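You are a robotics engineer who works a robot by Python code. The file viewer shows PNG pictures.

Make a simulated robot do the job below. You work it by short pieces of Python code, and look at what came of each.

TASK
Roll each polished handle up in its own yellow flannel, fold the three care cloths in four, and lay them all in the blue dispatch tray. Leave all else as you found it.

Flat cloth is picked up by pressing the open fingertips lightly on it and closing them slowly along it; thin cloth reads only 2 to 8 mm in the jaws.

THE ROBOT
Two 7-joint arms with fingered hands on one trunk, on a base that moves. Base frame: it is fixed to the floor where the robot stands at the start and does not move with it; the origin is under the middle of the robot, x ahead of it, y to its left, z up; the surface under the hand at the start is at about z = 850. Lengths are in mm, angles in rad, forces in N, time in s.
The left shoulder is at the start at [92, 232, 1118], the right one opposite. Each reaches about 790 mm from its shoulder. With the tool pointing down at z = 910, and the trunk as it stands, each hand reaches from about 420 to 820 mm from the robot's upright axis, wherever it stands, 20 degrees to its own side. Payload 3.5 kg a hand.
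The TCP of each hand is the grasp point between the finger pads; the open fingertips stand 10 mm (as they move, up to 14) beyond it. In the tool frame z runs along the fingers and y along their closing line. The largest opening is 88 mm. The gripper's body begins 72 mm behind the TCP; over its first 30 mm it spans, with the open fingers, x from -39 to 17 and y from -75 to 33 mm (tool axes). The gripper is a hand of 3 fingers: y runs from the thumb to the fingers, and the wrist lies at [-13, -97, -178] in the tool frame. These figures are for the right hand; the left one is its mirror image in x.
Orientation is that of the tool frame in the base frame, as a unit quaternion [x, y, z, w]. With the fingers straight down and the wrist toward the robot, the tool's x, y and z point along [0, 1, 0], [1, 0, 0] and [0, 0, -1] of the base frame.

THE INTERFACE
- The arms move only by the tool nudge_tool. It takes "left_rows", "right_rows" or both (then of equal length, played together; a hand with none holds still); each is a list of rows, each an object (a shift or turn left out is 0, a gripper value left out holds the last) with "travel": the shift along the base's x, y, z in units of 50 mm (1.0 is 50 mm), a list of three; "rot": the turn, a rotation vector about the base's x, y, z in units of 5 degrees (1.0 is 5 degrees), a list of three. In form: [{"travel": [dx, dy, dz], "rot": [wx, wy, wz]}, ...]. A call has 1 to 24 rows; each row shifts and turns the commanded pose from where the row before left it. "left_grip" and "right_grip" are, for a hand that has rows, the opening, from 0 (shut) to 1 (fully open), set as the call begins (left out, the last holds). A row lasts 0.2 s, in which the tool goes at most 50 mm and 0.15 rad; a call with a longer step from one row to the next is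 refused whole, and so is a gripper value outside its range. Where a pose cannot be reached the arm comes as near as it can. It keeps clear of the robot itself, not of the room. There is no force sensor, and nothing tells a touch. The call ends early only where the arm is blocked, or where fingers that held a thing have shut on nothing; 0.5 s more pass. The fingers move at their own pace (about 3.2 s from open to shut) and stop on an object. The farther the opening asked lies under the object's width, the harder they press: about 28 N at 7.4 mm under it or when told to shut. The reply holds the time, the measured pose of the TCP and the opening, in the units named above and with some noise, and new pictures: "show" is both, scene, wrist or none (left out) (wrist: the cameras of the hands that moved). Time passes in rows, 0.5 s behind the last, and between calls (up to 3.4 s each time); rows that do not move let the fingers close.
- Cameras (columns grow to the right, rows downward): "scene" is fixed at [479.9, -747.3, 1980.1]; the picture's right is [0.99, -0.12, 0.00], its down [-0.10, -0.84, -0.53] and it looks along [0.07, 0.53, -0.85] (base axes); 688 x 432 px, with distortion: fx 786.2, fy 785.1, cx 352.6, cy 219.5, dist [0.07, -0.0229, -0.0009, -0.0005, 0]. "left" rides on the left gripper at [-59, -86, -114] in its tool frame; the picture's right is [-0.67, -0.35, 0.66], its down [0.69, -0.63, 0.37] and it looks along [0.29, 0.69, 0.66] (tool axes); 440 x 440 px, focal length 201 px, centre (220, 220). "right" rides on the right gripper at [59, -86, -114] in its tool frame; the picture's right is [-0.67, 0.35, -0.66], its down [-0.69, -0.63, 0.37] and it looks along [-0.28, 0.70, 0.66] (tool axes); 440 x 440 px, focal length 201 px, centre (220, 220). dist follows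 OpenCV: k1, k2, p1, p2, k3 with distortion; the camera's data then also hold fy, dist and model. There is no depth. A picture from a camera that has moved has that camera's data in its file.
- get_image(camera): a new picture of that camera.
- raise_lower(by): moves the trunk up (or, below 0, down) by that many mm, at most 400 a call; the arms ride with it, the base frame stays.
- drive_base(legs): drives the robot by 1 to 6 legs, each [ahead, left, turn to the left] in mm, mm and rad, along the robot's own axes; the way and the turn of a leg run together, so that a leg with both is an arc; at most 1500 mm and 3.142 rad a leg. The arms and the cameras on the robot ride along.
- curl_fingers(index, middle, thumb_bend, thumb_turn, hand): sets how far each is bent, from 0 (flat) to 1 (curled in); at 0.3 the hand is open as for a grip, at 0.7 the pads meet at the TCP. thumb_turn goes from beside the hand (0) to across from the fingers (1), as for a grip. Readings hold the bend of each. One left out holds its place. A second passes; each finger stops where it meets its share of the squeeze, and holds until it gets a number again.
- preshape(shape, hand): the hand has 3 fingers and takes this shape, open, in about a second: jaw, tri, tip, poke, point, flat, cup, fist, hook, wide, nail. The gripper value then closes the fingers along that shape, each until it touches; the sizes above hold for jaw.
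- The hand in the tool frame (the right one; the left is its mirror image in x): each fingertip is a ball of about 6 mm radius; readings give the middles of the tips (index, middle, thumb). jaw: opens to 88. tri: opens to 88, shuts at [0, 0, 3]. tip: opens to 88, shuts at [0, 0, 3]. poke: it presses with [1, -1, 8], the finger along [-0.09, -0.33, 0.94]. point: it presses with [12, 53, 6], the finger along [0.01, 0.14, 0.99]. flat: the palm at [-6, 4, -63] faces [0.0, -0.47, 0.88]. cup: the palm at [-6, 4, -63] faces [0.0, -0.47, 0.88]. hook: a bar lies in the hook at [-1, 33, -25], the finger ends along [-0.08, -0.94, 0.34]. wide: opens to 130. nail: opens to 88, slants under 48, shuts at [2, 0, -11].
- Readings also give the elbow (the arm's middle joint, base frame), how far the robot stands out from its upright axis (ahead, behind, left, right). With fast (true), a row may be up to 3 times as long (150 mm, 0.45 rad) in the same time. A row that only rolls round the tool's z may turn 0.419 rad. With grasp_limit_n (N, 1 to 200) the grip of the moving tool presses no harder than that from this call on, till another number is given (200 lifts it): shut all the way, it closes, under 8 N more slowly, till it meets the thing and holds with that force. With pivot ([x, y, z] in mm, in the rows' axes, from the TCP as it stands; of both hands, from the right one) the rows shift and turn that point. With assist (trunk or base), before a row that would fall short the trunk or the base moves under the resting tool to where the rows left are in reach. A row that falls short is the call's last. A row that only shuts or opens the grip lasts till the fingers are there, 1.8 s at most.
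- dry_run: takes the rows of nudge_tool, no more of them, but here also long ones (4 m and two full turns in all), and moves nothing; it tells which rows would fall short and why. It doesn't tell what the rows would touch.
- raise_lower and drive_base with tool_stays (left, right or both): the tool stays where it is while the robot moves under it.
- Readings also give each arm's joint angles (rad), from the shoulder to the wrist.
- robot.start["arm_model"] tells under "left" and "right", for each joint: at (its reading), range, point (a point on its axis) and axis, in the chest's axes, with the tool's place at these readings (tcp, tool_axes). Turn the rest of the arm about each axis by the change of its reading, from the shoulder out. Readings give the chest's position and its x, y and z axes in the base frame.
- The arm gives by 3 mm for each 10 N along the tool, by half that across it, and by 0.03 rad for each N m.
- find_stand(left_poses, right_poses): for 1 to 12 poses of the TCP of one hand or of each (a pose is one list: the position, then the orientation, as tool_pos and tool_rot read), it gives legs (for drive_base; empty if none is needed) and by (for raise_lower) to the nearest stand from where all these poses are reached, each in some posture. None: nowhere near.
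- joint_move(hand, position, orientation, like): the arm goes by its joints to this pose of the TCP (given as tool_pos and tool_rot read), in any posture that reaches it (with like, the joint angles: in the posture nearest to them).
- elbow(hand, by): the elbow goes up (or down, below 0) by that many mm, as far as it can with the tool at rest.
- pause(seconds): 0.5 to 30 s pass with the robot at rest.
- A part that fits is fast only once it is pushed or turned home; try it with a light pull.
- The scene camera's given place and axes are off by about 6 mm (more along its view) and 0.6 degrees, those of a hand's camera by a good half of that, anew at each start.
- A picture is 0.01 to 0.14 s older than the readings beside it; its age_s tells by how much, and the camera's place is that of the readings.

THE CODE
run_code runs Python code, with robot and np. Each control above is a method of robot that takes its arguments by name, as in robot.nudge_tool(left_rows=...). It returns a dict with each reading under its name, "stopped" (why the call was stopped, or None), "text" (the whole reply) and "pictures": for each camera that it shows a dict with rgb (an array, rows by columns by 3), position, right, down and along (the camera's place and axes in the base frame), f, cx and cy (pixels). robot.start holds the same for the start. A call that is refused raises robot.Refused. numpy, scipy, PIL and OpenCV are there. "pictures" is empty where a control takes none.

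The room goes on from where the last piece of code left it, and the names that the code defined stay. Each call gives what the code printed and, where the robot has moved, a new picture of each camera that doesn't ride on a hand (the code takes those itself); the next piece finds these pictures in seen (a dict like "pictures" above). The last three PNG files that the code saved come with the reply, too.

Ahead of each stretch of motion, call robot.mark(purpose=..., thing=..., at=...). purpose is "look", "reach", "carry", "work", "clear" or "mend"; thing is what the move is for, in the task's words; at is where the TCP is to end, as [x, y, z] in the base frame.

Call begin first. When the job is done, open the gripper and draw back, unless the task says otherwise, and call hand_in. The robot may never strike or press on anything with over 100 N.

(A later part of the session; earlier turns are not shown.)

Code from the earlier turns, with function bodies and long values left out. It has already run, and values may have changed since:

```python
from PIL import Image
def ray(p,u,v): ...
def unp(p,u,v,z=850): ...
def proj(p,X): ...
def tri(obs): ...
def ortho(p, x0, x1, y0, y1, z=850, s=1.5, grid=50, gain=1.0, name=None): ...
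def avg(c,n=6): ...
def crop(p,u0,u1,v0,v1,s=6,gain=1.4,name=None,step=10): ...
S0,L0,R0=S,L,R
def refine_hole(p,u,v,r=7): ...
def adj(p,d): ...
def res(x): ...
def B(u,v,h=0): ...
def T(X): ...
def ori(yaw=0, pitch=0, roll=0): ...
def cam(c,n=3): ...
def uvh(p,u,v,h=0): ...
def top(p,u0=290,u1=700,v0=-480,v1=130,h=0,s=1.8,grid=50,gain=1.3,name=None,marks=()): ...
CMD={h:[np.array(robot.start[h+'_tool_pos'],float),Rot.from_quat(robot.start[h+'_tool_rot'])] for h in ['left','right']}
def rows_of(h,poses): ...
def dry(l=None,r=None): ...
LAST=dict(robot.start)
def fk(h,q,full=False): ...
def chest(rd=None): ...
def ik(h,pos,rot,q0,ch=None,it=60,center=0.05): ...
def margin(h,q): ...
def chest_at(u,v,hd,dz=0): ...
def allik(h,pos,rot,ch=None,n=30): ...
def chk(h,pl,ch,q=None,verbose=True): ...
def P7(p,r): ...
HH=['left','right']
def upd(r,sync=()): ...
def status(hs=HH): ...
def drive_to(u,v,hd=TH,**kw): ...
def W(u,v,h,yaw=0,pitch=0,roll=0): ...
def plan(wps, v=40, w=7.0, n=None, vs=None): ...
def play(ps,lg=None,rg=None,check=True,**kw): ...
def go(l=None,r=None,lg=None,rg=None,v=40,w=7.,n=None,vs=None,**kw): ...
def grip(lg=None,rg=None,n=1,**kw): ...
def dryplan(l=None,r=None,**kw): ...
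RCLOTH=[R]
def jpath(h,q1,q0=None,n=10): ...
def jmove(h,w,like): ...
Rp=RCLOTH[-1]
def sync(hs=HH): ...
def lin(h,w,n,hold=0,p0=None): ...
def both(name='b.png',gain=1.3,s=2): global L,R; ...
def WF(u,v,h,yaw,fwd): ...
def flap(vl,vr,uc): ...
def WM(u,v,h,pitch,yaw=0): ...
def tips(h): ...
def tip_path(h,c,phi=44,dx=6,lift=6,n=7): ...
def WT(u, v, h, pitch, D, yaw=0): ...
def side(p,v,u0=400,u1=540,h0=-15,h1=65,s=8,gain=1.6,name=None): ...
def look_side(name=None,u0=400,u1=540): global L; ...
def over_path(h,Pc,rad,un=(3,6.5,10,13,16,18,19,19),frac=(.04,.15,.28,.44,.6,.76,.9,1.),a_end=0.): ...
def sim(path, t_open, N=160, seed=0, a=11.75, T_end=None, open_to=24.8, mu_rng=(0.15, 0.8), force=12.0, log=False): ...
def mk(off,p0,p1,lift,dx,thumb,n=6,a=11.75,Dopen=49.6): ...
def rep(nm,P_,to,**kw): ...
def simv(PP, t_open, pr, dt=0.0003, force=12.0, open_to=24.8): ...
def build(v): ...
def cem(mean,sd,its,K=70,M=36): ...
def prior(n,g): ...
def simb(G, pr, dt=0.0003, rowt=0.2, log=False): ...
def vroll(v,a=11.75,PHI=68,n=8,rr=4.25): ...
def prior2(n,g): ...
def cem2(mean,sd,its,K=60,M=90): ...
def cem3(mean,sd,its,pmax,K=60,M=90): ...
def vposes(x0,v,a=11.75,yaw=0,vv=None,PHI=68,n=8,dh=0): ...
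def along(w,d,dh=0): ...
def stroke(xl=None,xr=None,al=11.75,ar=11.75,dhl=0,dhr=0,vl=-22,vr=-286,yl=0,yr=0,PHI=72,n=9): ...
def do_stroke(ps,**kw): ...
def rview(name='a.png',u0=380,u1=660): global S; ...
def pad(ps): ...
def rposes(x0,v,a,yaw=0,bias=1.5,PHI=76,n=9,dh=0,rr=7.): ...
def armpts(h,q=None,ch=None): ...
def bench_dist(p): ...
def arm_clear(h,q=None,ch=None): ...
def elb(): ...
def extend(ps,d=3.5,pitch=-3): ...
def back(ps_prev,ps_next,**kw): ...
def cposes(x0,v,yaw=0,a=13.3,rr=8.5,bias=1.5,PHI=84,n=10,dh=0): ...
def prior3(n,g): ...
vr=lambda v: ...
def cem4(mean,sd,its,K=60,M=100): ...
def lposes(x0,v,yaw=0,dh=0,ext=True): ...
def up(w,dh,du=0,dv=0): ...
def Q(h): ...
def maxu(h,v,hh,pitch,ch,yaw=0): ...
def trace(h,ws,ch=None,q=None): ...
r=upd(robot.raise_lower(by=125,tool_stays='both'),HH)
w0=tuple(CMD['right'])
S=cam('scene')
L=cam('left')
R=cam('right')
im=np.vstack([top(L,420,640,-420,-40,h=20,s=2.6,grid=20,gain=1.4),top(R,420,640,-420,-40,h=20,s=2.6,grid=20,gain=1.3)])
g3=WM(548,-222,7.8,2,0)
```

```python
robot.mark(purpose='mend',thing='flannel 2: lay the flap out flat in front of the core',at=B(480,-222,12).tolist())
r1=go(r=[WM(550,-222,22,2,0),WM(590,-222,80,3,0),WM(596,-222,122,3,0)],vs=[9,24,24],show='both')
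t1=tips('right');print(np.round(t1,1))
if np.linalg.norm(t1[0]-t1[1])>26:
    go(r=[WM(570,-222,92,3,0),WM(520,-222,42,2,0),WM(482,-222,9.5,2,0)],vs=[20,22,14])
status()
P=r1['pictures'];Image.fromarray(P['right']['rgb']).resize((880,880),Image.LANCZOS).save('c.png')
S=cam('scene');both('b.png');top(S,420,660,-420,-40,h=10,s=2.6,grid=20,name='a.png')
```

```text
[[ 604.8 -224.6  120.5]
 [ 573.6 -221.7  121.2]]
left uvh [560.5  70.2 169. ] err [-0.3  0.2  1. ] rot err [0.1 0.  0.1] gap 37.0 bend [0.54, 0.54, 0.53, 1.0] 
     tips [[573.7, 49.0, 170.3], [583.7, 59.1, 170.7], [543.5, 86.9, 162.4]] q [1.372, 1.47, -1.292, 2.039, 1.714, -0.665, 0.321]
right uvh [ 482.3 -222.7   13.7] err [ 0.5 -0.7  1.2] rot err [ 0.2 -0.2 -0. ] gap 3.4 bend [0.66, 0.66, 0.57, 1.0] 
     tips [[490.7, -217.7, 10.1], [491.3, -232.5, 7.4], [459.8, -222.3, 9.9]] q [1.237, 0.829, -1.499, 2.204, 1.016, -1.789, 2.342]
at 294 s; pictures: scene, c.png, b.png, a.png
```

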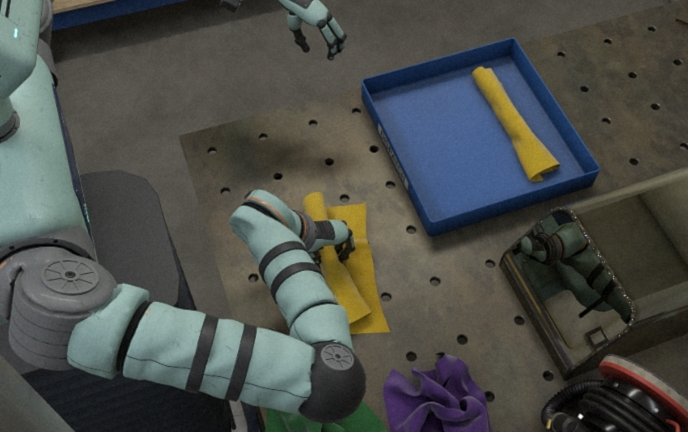

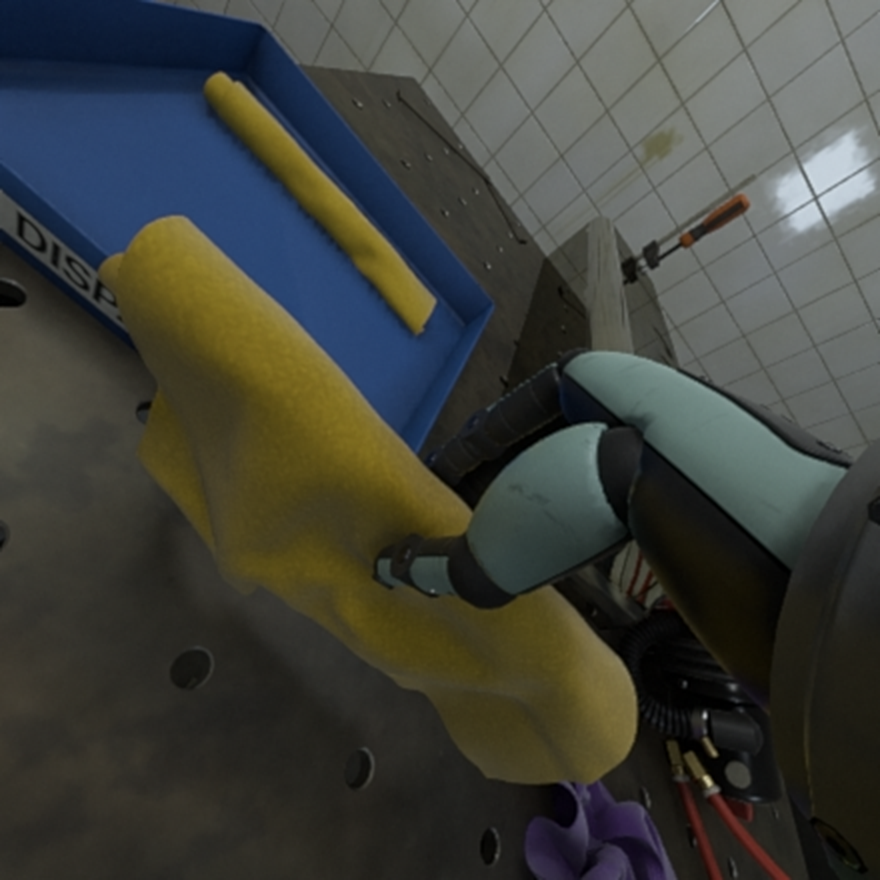

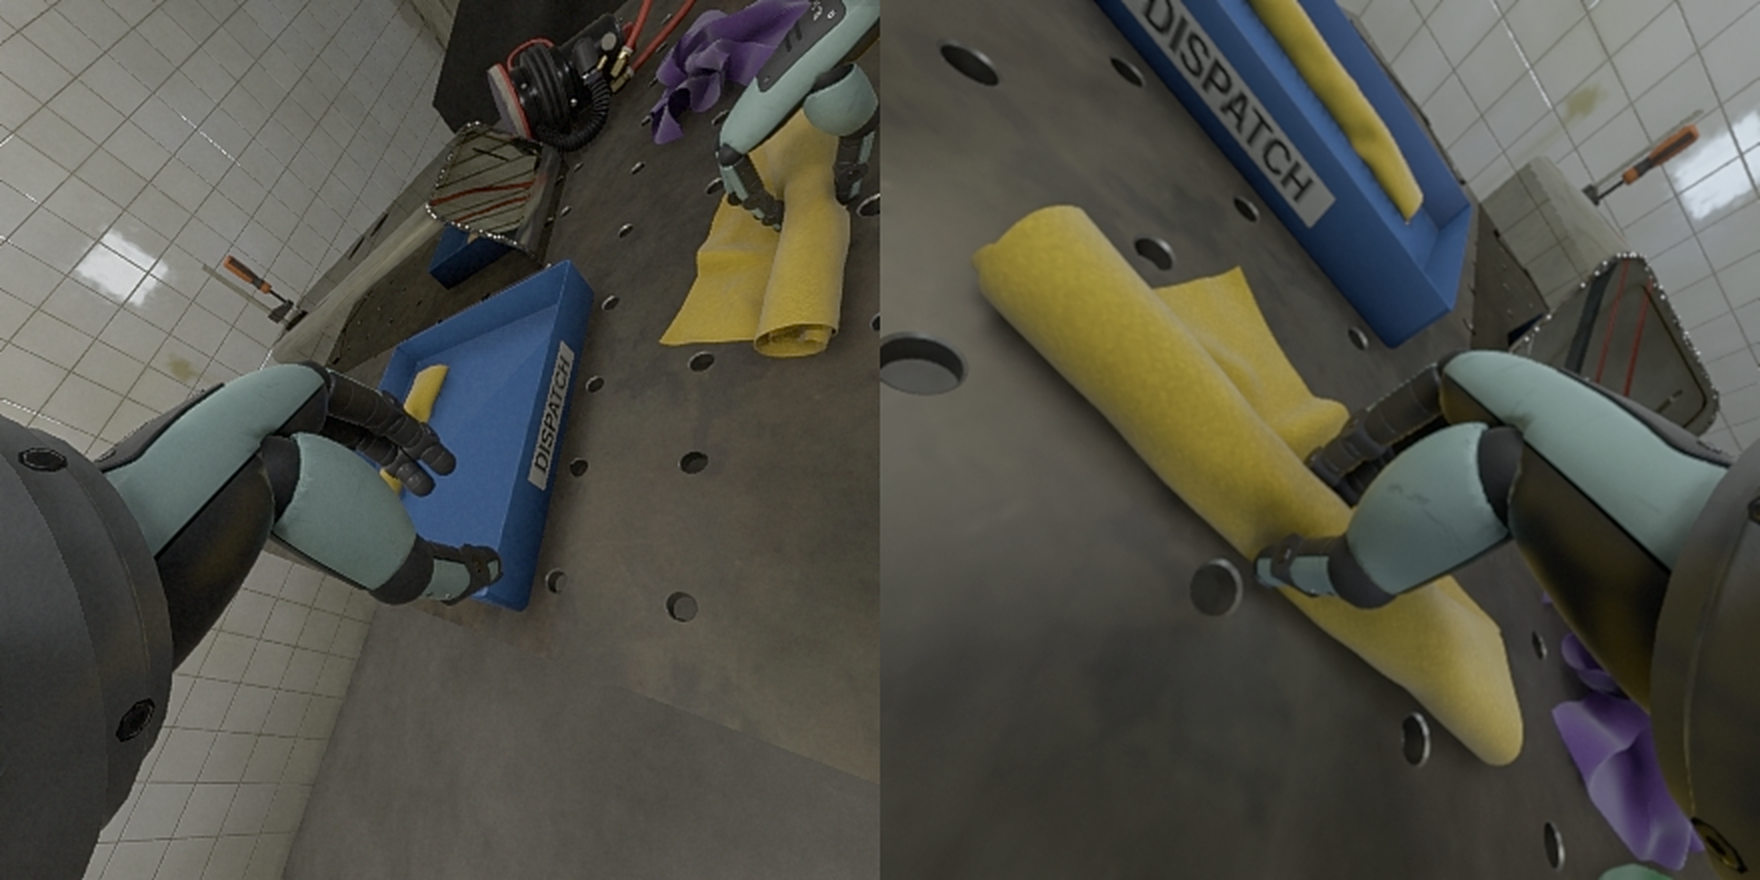

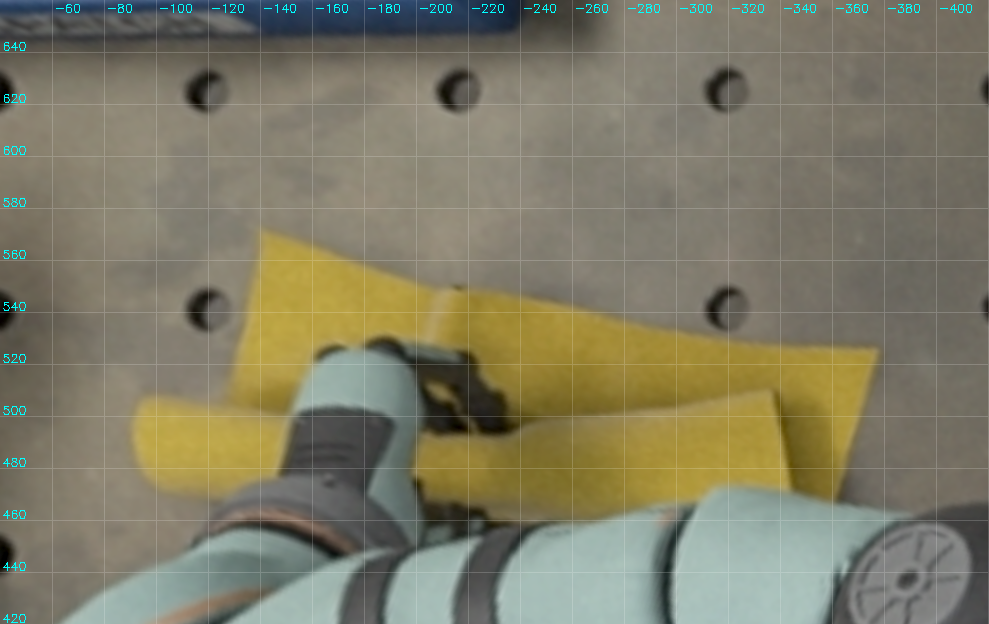

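```python
s12={'right':lposes(475.5,-222,-2,dh=-1)}
robot.mark(purpose='work',thing='roll handle 2 up in its yellow flannel',at=s12['right'][-2][0].tolist())
w0=tuple(CMD['right'])
play({'right':[up(w0,0,-2),up(w0,0,-5)]+lin('right',WM(474,-222,44,10,-1),3,p0=up(w0,0,-5))},rg=30)
n0=s12['right'][0]
go(r=[up(n0,11)],rg=15,v=25,w=7.5)
status()
S=cam('scene');L=cam('left');R=cam('right')
im=np.vstack([top(S,420,600,-420,-40,h=18,s=2.6,grid=20),top(L,420,600,-420,-40,h=18,s=2.6,grid=20,gain=1.4)]);Image.fromarray(im).save('a.png');both('b.png')
```

```text
left uvh [560.5  70.6 169. ] err [-0.3  0.6  1. ] rot err [0.1 0.  0.1] gap 37.0 bend [0.54, 0.54, 0.53, 1.0] 
     tips [[573.7, 49.4, 170.3], [583.7, 59.5, 170.7], [543.5, 87.3, 162.4]] q [1.372, 1.471, -1.29, 2.039, 1.717, -0.667, 0.318]
right uvh [ 464.1 -222.4   42.3] err [ 0.3 -0.8 -0. ] rot err [0.3 0.  0.2] gap 13.6 bend [0.64, 0.63, 0.64, 1.0] 
     tips [[476.3, -218.1, 46.4], [476.9, -231.8, 47.0], [454.3, -221.4, 32.0]] q [0.976, 0.717, -1.564, 2.339, 0.51, -2.358, 2.63]
at 298 s; pictures: scene, a.png, b.png
```

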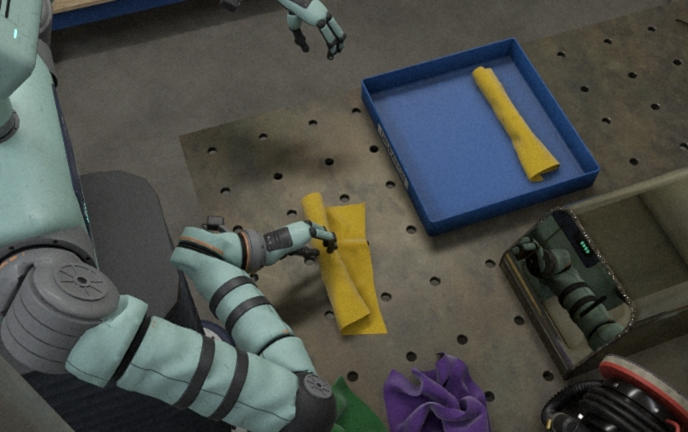

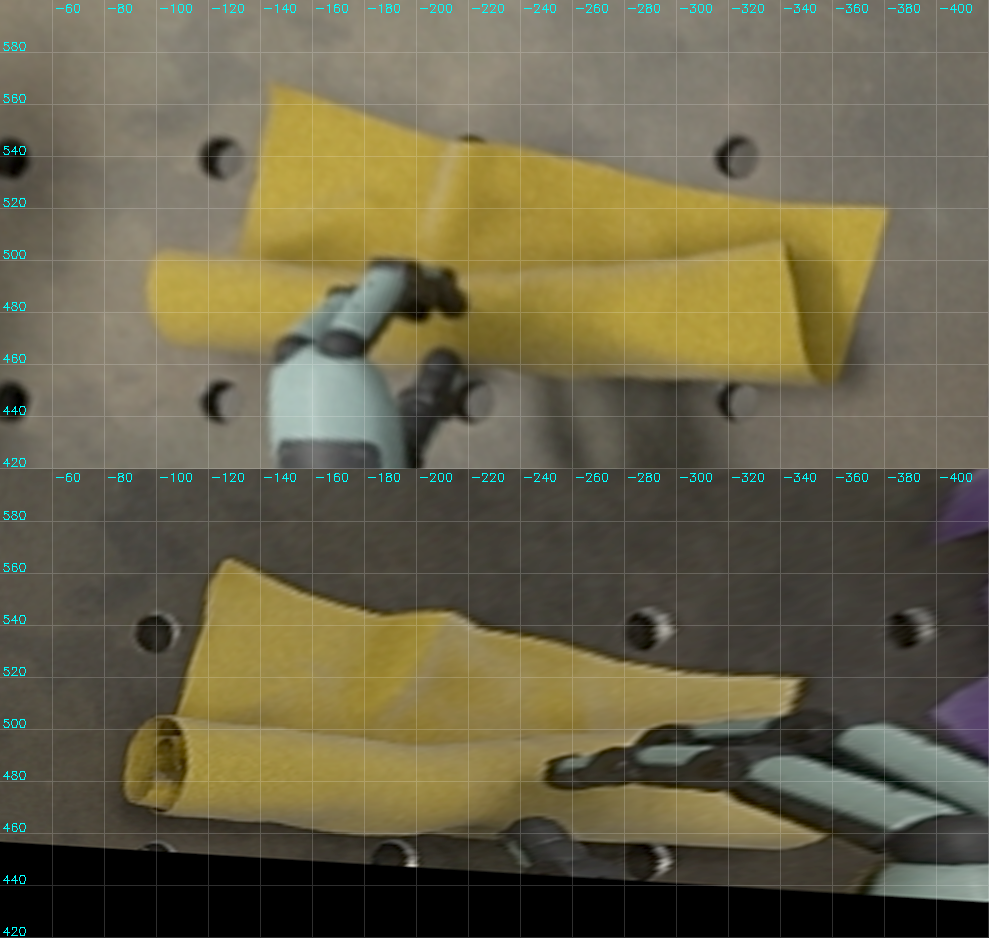

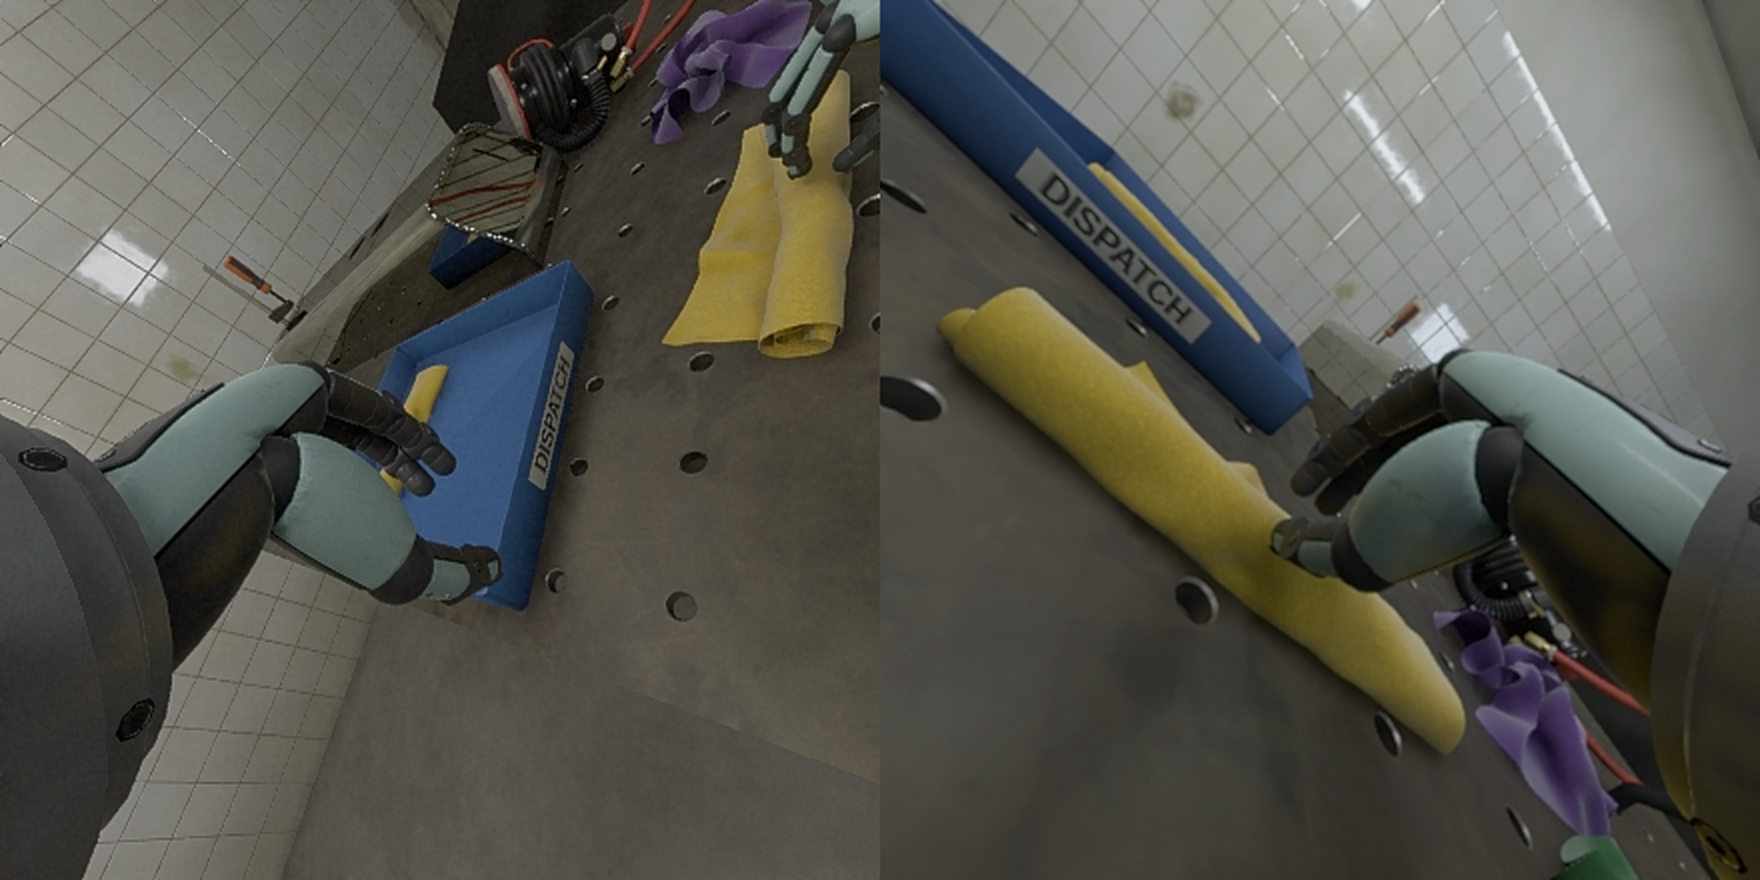

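```python
do_stroke(s12)
status()
s13={'right':lposes(501,-222,-3,dh=-1)}
w=back(s12,s13);go(r=w['right'],v=25,w=7.5)
S=cam('scene');L=cam('left');R=cam('right')
im=np.vstack([top(S,440,620,-420,-40,h=18,s=2.6,grid=20),top(L,440,620,-420,-40,h=18,s=2.6,grid=20,gain=1.4)]);Image.fromarray(im).save('a.png');both('b.png')
```

```text
left uvh [560.5  70.6 169. ] err [-0.3  0.6  1. ] rot err [0.1 0.  0.1] gap 37.0 bend [0.54, 0.54, 0.53, 1.0] 
     tips [[573.7, 49.4, 170.3], [583.7, 59.5, 170.7], [543.5, 87.3, 162.4]] q [1.37, 1.471, -1.292, 2.04, 1.714, -0.665, 0.319]
right uvh [ 528.  -224.5   19.6] err [-0.2 -0.6 -0.5] rot err [ 0.1 -0.2 -0.1] gap 13.3 bend [0.63, 0.63, 0.64, 1.0] 
     tips [[537.4, -219.4, 10.2], [537.8, -234.5, 10.2], [514.4, -223.3, 23.7]] q [1.251, 0.73, -1.216, 1.655, 1.744, -1.733, 1.74]
at 304 s; pictures: scene, a.png, b.png
```

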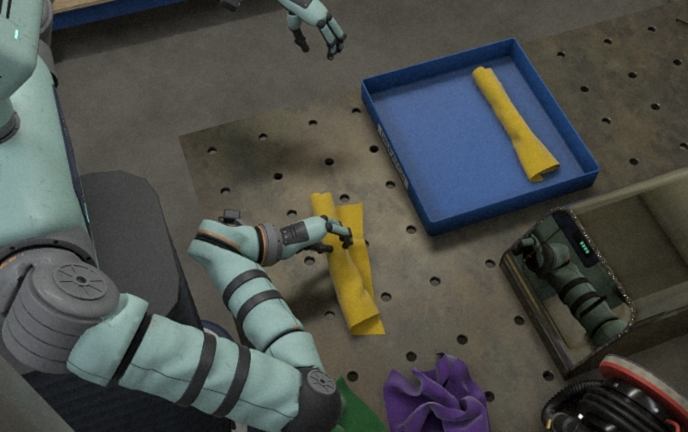

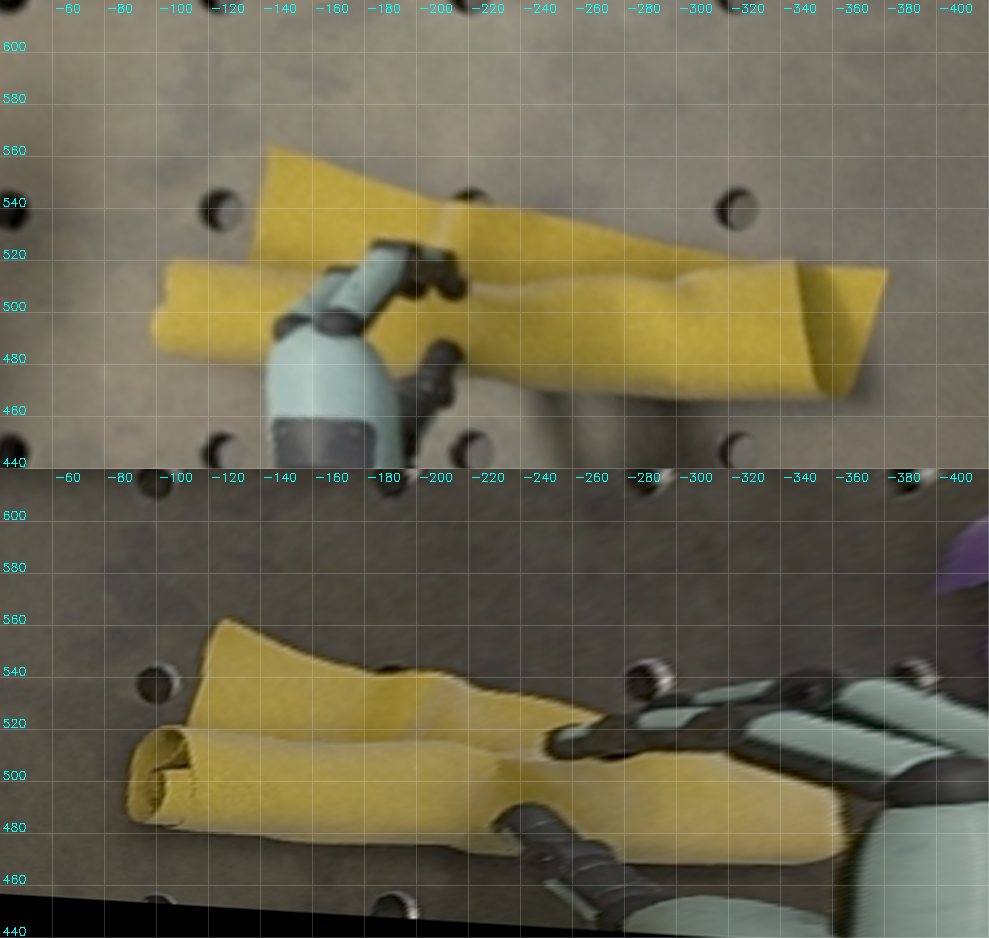

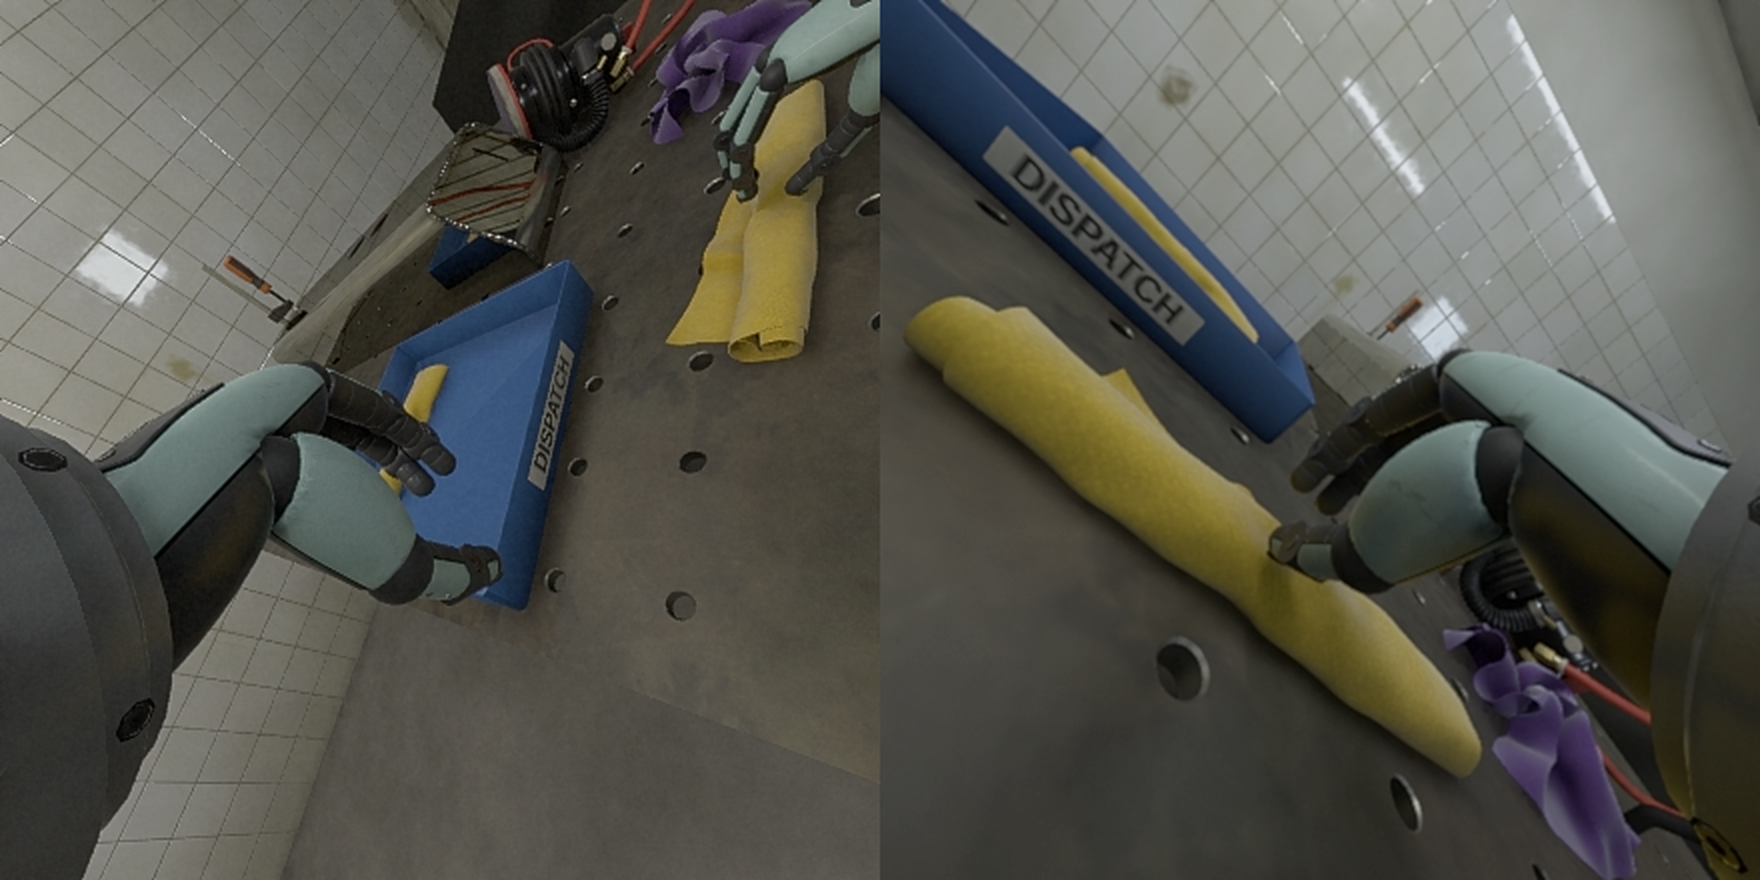

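```python
s13={'right':lposes(493,-222,-3,dh=-1)}
do_stroke(s13)
status()
s14={'right':lposes(514,-222,-3,dh=-1)}
up1=s13['right'][-1]
go(r=[up(up1,4),up(up1,22,-6)],v=14)
S=cam('scene');L=cam('left');R=cam('right')
im=np.vstack([top(S,440,620,-420,-40,h=18,s=2.6,grid=20),top(L,440,620,-420,-40,h=18,s=2.6,grid=20,gain=1.4),top(R,440,620,-420,-40,h=18,s=2.6,grid=20,gain=1.4)]);Image.fromarray(im).save('a.png');both('b.png')
```

```text
left uvh [559.3  70.6 169.3] err [-1.4  0.6  1.3] rot err [0.1 0.  0.1] gap 37.0 bend [0.54, 0.54, 0.53, 1.0] 
     tips [[572.6, 49.4, 170.6], [582.6, 59.5, 171.0], [542.4, 87.3, 162.7]] q [1.372, 1.47, -1.29, 2.039, 1.717, -0.667, 0.318]
right uvh [ 545.6 -224.9   24.9] err [-0.  -0.1  4.8] rot err [ 0.2  0.3 -0.2] gap 15.2 bend [0.62, 0.63, 0.61, 1.0] 
     tips [[556.2, -219.9, 14.6], [554.3, -234.1, 14.5], [528.9, -223.7, 31.7]] q [1.306, 0.717, -1.253, 1.564, 1.787, -1.695, 1.688]
at 310 s; pictures: scene, a.png, b.png
```

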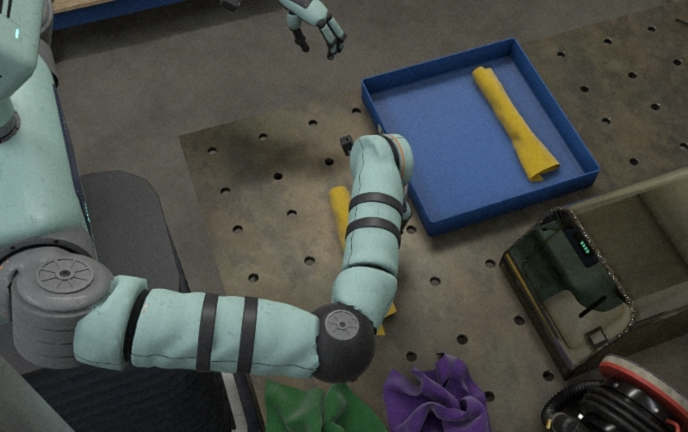

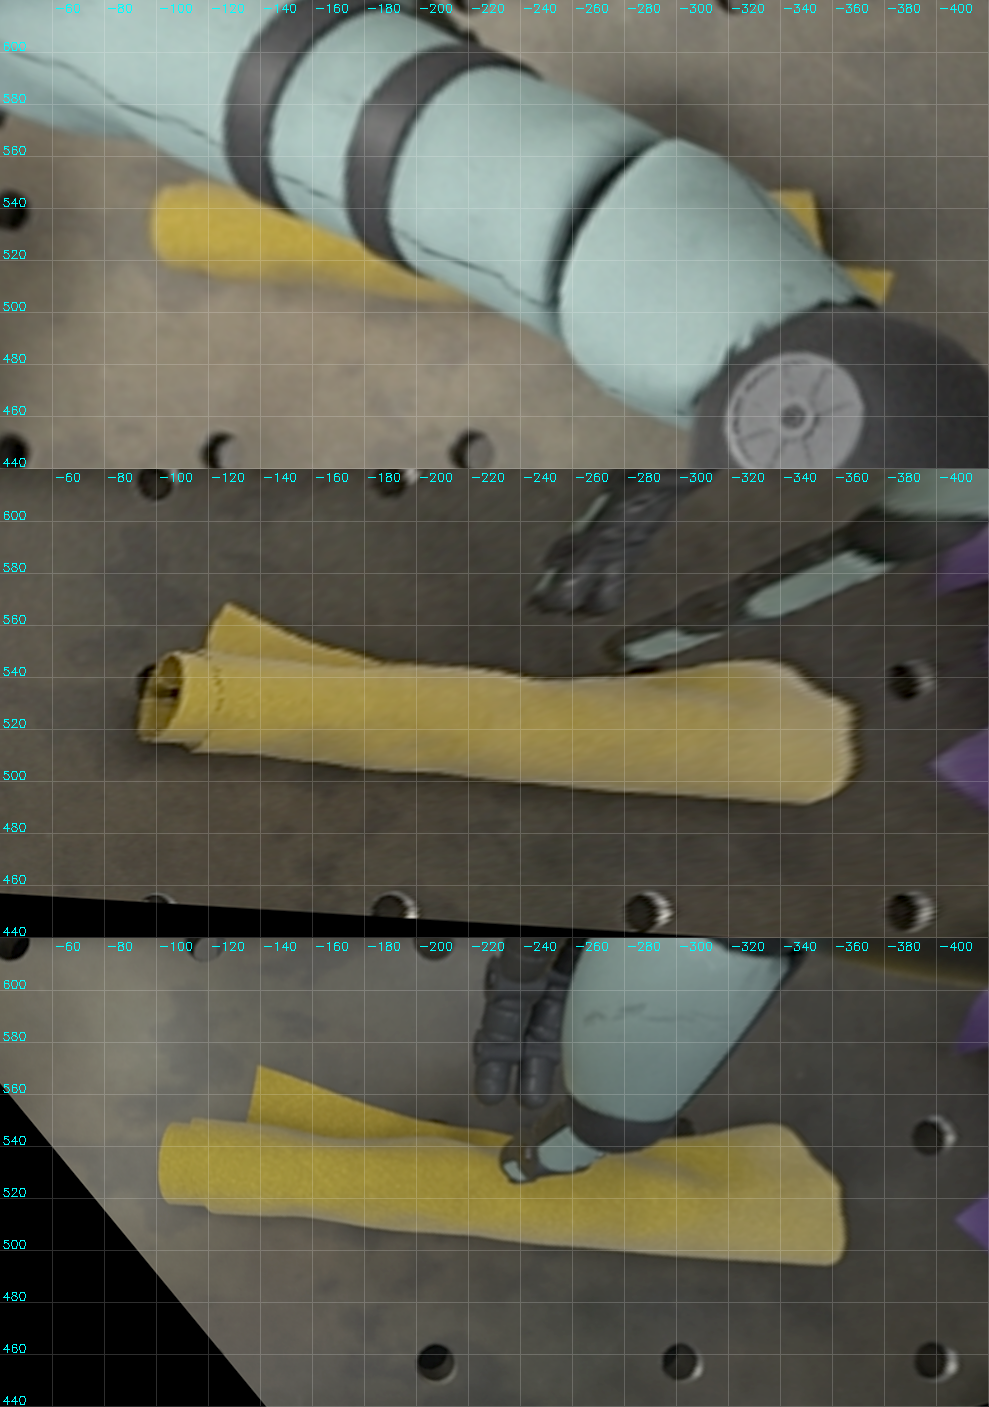

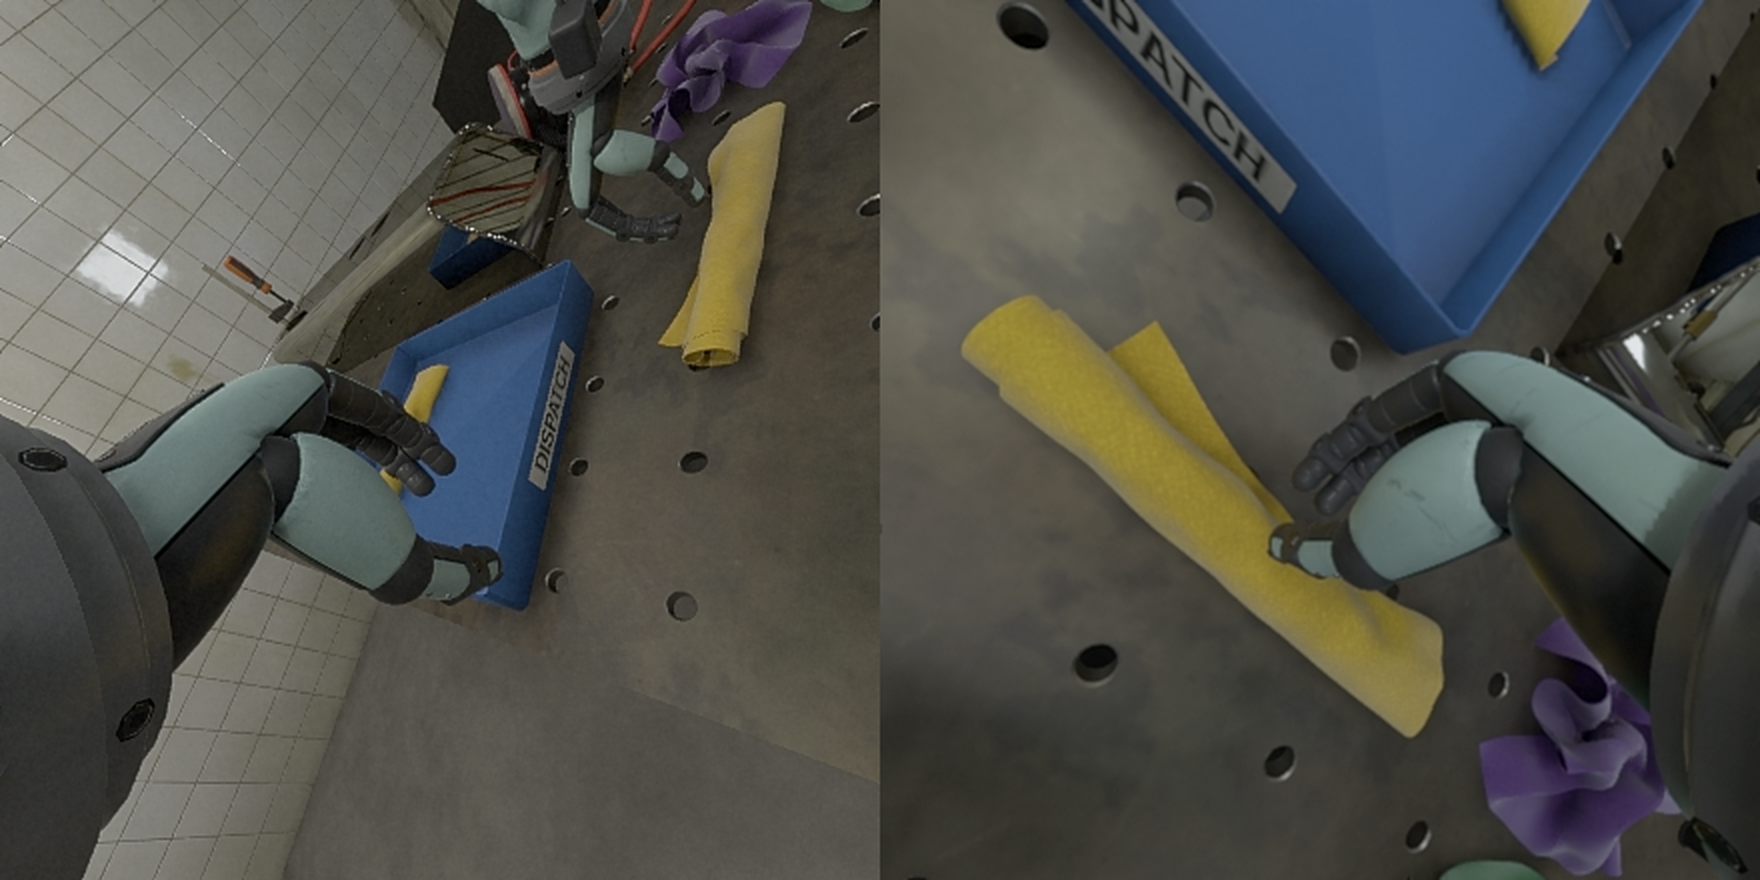

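```python
print(len(RCLOTH),[T(p['position']).round() for p in RCLOTH],T(R0['position']).round(),T(Rp['position']).round())
ims=[top(p,280,680,-880,-380,h=12,s=1.7,grid=50,gain=1.5) for p in (list(RCLOTH)+[R0])[:4]]
while len(ims)<4: ims.append(ims[0]*0)
Image.fromarray(np.vstack([np.hstack(ims[:2]),np.hstack(ims[2:4])])).save('a.png')
Image.fromarray(np.hstack([np.clip(255*(p['rgb']/255.)**(1/1.4),0,255).astype(np.uint8) for p in RCLOTH[:2]])).resize((880*min(2,len(RCLOTH)),880),Image.LANCZOS).save('b.png')
```

```text
3 [array([ 341., -445.,  273.]), array([ 528., -318.,  213.]), array([ 554., -312.,  162.])] [ 288. -356.  215.] [ 554. -312.  162.]
at 310 s; pictures: a.png, b.png
```

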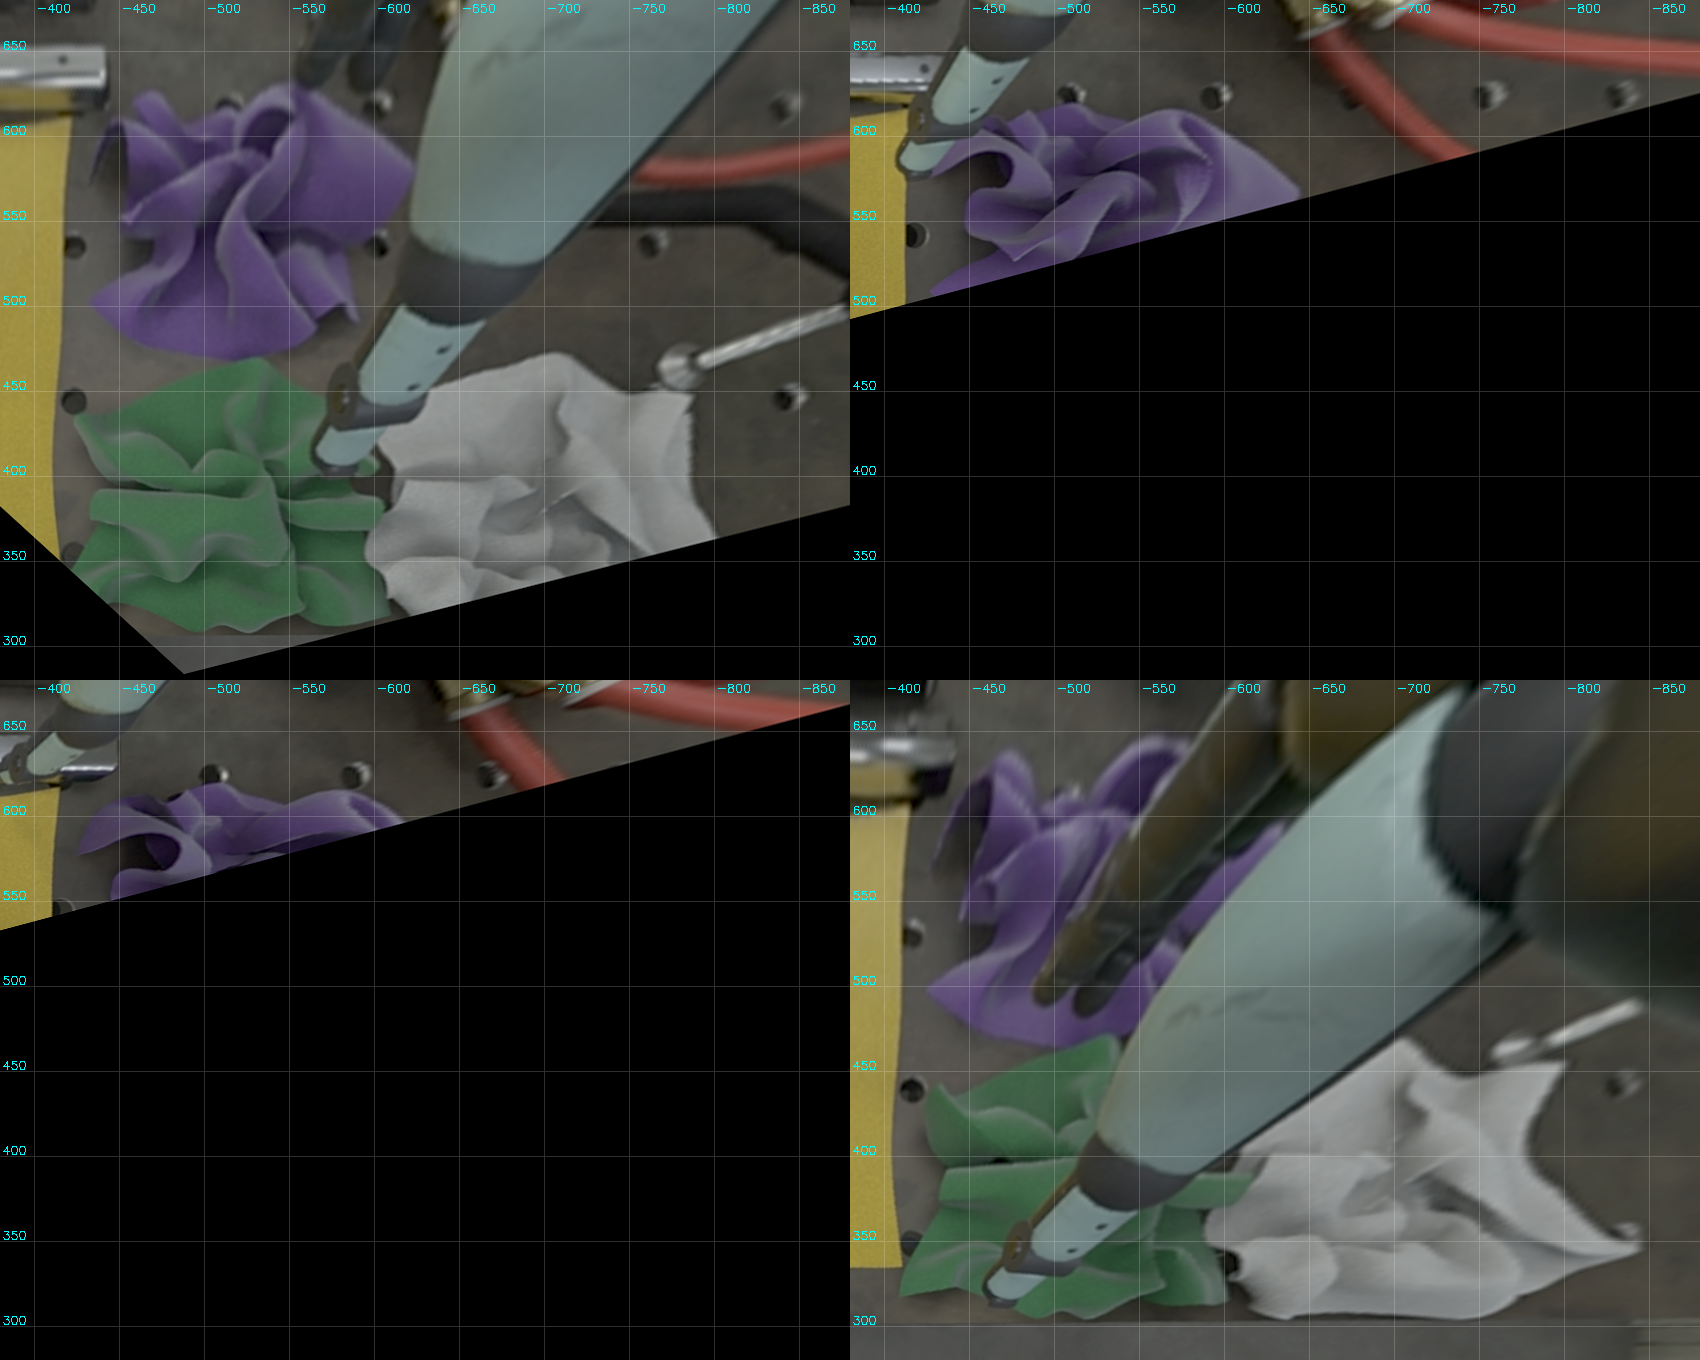

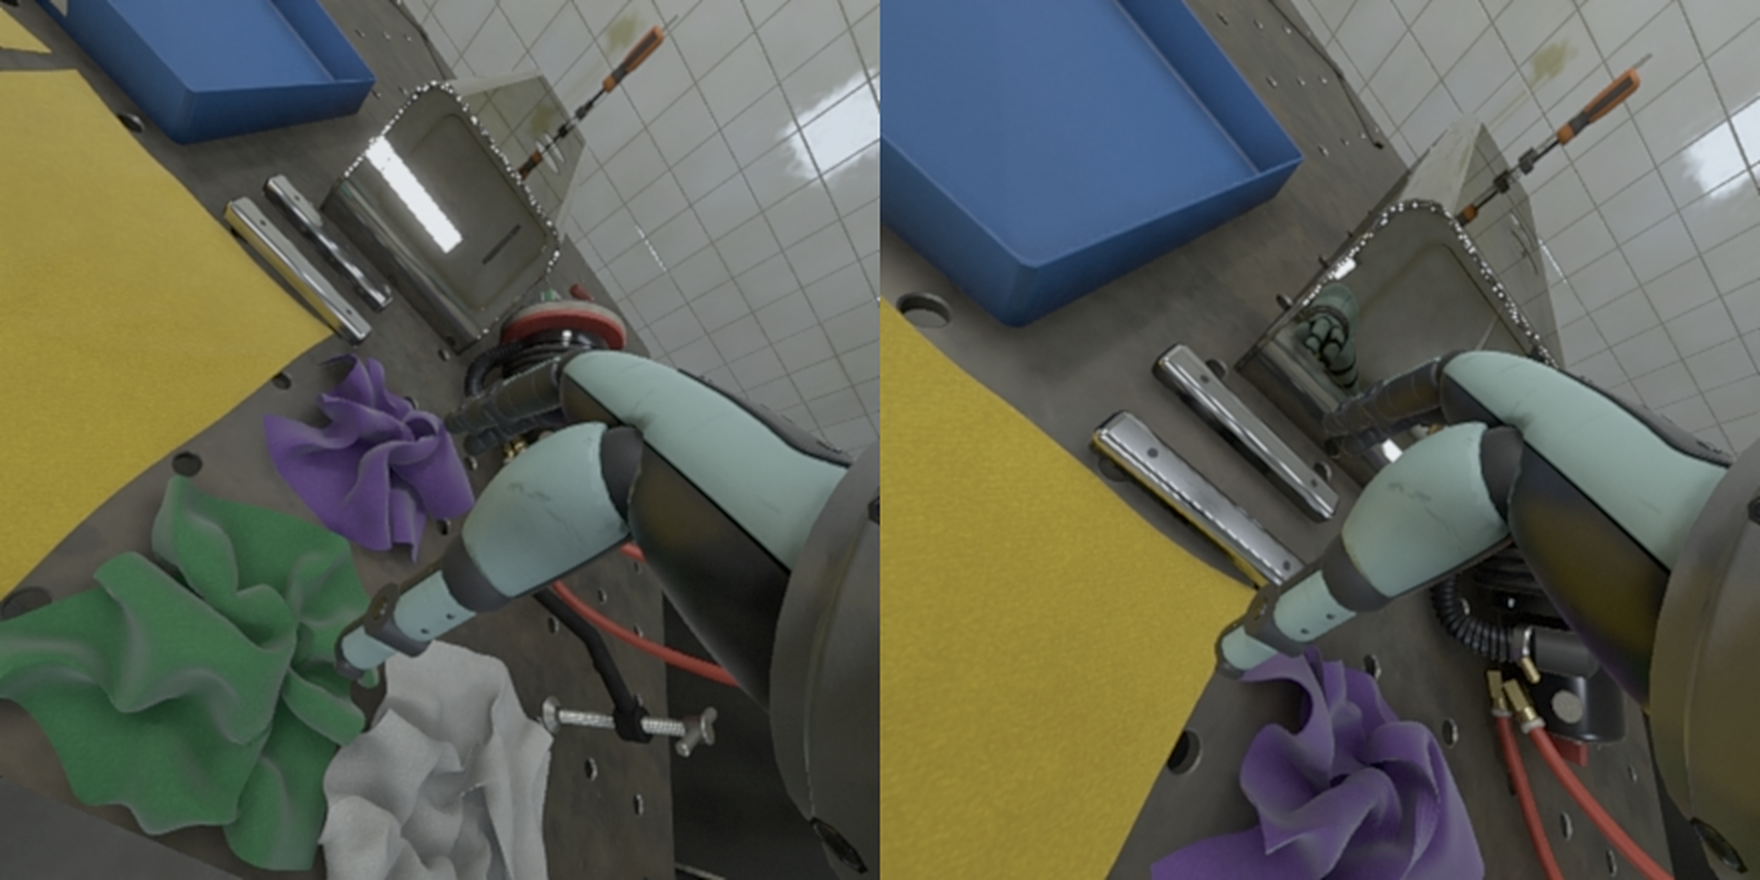

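```python
S=cam('scene',6)
im=np.hstack([crop(S,0,130,300,432,s=5,gain=1.8),crop(S0,0,130,300,432,s=5,gain=1.8)]);Image.fromarray(im).save('a.png')
for px in [(0,355),(70,431),(0,431)]:
    print(px,[uvh(S,*px,h).round() for h in (300,450,600,800,1000)])
print(robot.start['text'][:1500])
Image.fromarray(np.hstack([np.clip(255*(p['rgb']/255.)**(1/1.5),0,255).astype(np.uint8) for p in (L0,R0)])).resize((1760,880),Image.LANCZOS).save('b.png')
```

```text
(0, 355) [array([  51., -377.,  300.]), array([  97., -459.,  450.]), array([ 142., -542.,  600.]), array([ 203., -651.,  800.]), array([ 264., -761., 1000.])]
(70, 431) [array([ 110., -489.,  300.]), array([ 145., -551.,  450.]), array([ 180., -613.,  600.]), array([ 227., -695.,  800.]), array([ 273., -778., 1000.])]
(0, 431) [array([  43., -464.,  300.]), array([  90., -531.,  450.]), array([ 137., -597.,  600.]), array([ 200., -686.,  800.]), array([ 263., -774., 1000.])]
time_s: 0.0
left_tool_pos: [437.4, 61.1, 1018.9]
left_tool_rot: [0.707, 0.707, -0.001, -0.001]
left_finger_gap: 87.5
left_shape: jaw
left_bend: [0.3, 0.3, 0.3, 0.97]
left_fingertips: [[-4.9, 49.0, 2.1], [8.7, 50.5, 2.9], [0.0, -50.0, 1.5]]
left_joint angles: [2.002, 0.986, -1.347, 2.262, 1.874, -1.862, 2.332]
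left_elbow: [343.0, 361.0, 1226.0]
right_tool_pos: [444.3, -343.6, 951.9]
right_tool_rot: [0.708, 0.706, -0.001, -0.001]
right_finger_gap: 87.6
right_shape: jaw
right_bend: [0.3, 0.3, 0.3, 0.97]
right_fingertips: [[4.9, 49.9, 2.4], [-8.8, 49.8, 3.6], [0.4, -50.2, 1.0]]
right_joint angles: [0.117, 1.953, 0.04, 2.276, 1.541, -1.005, 1.272]
right_elbow: [119.0, -518.0, 1204.0]
trunk travel left (down, up): [-181.0, 273.0]
robot x, y, heading: [-3.4, 1.3, 0.003]
stands out: [510.0, 230.0, 420.0, 600.0]
chest position: [32.6, -1.1, 1101.5]
chest axes: [[0.98, 0.0002, -0.1992], [0.0, 1.0, 0.001], [0.1992, -0.001, 0.98]]
at 310 s; pictures: a.png, b.png
```

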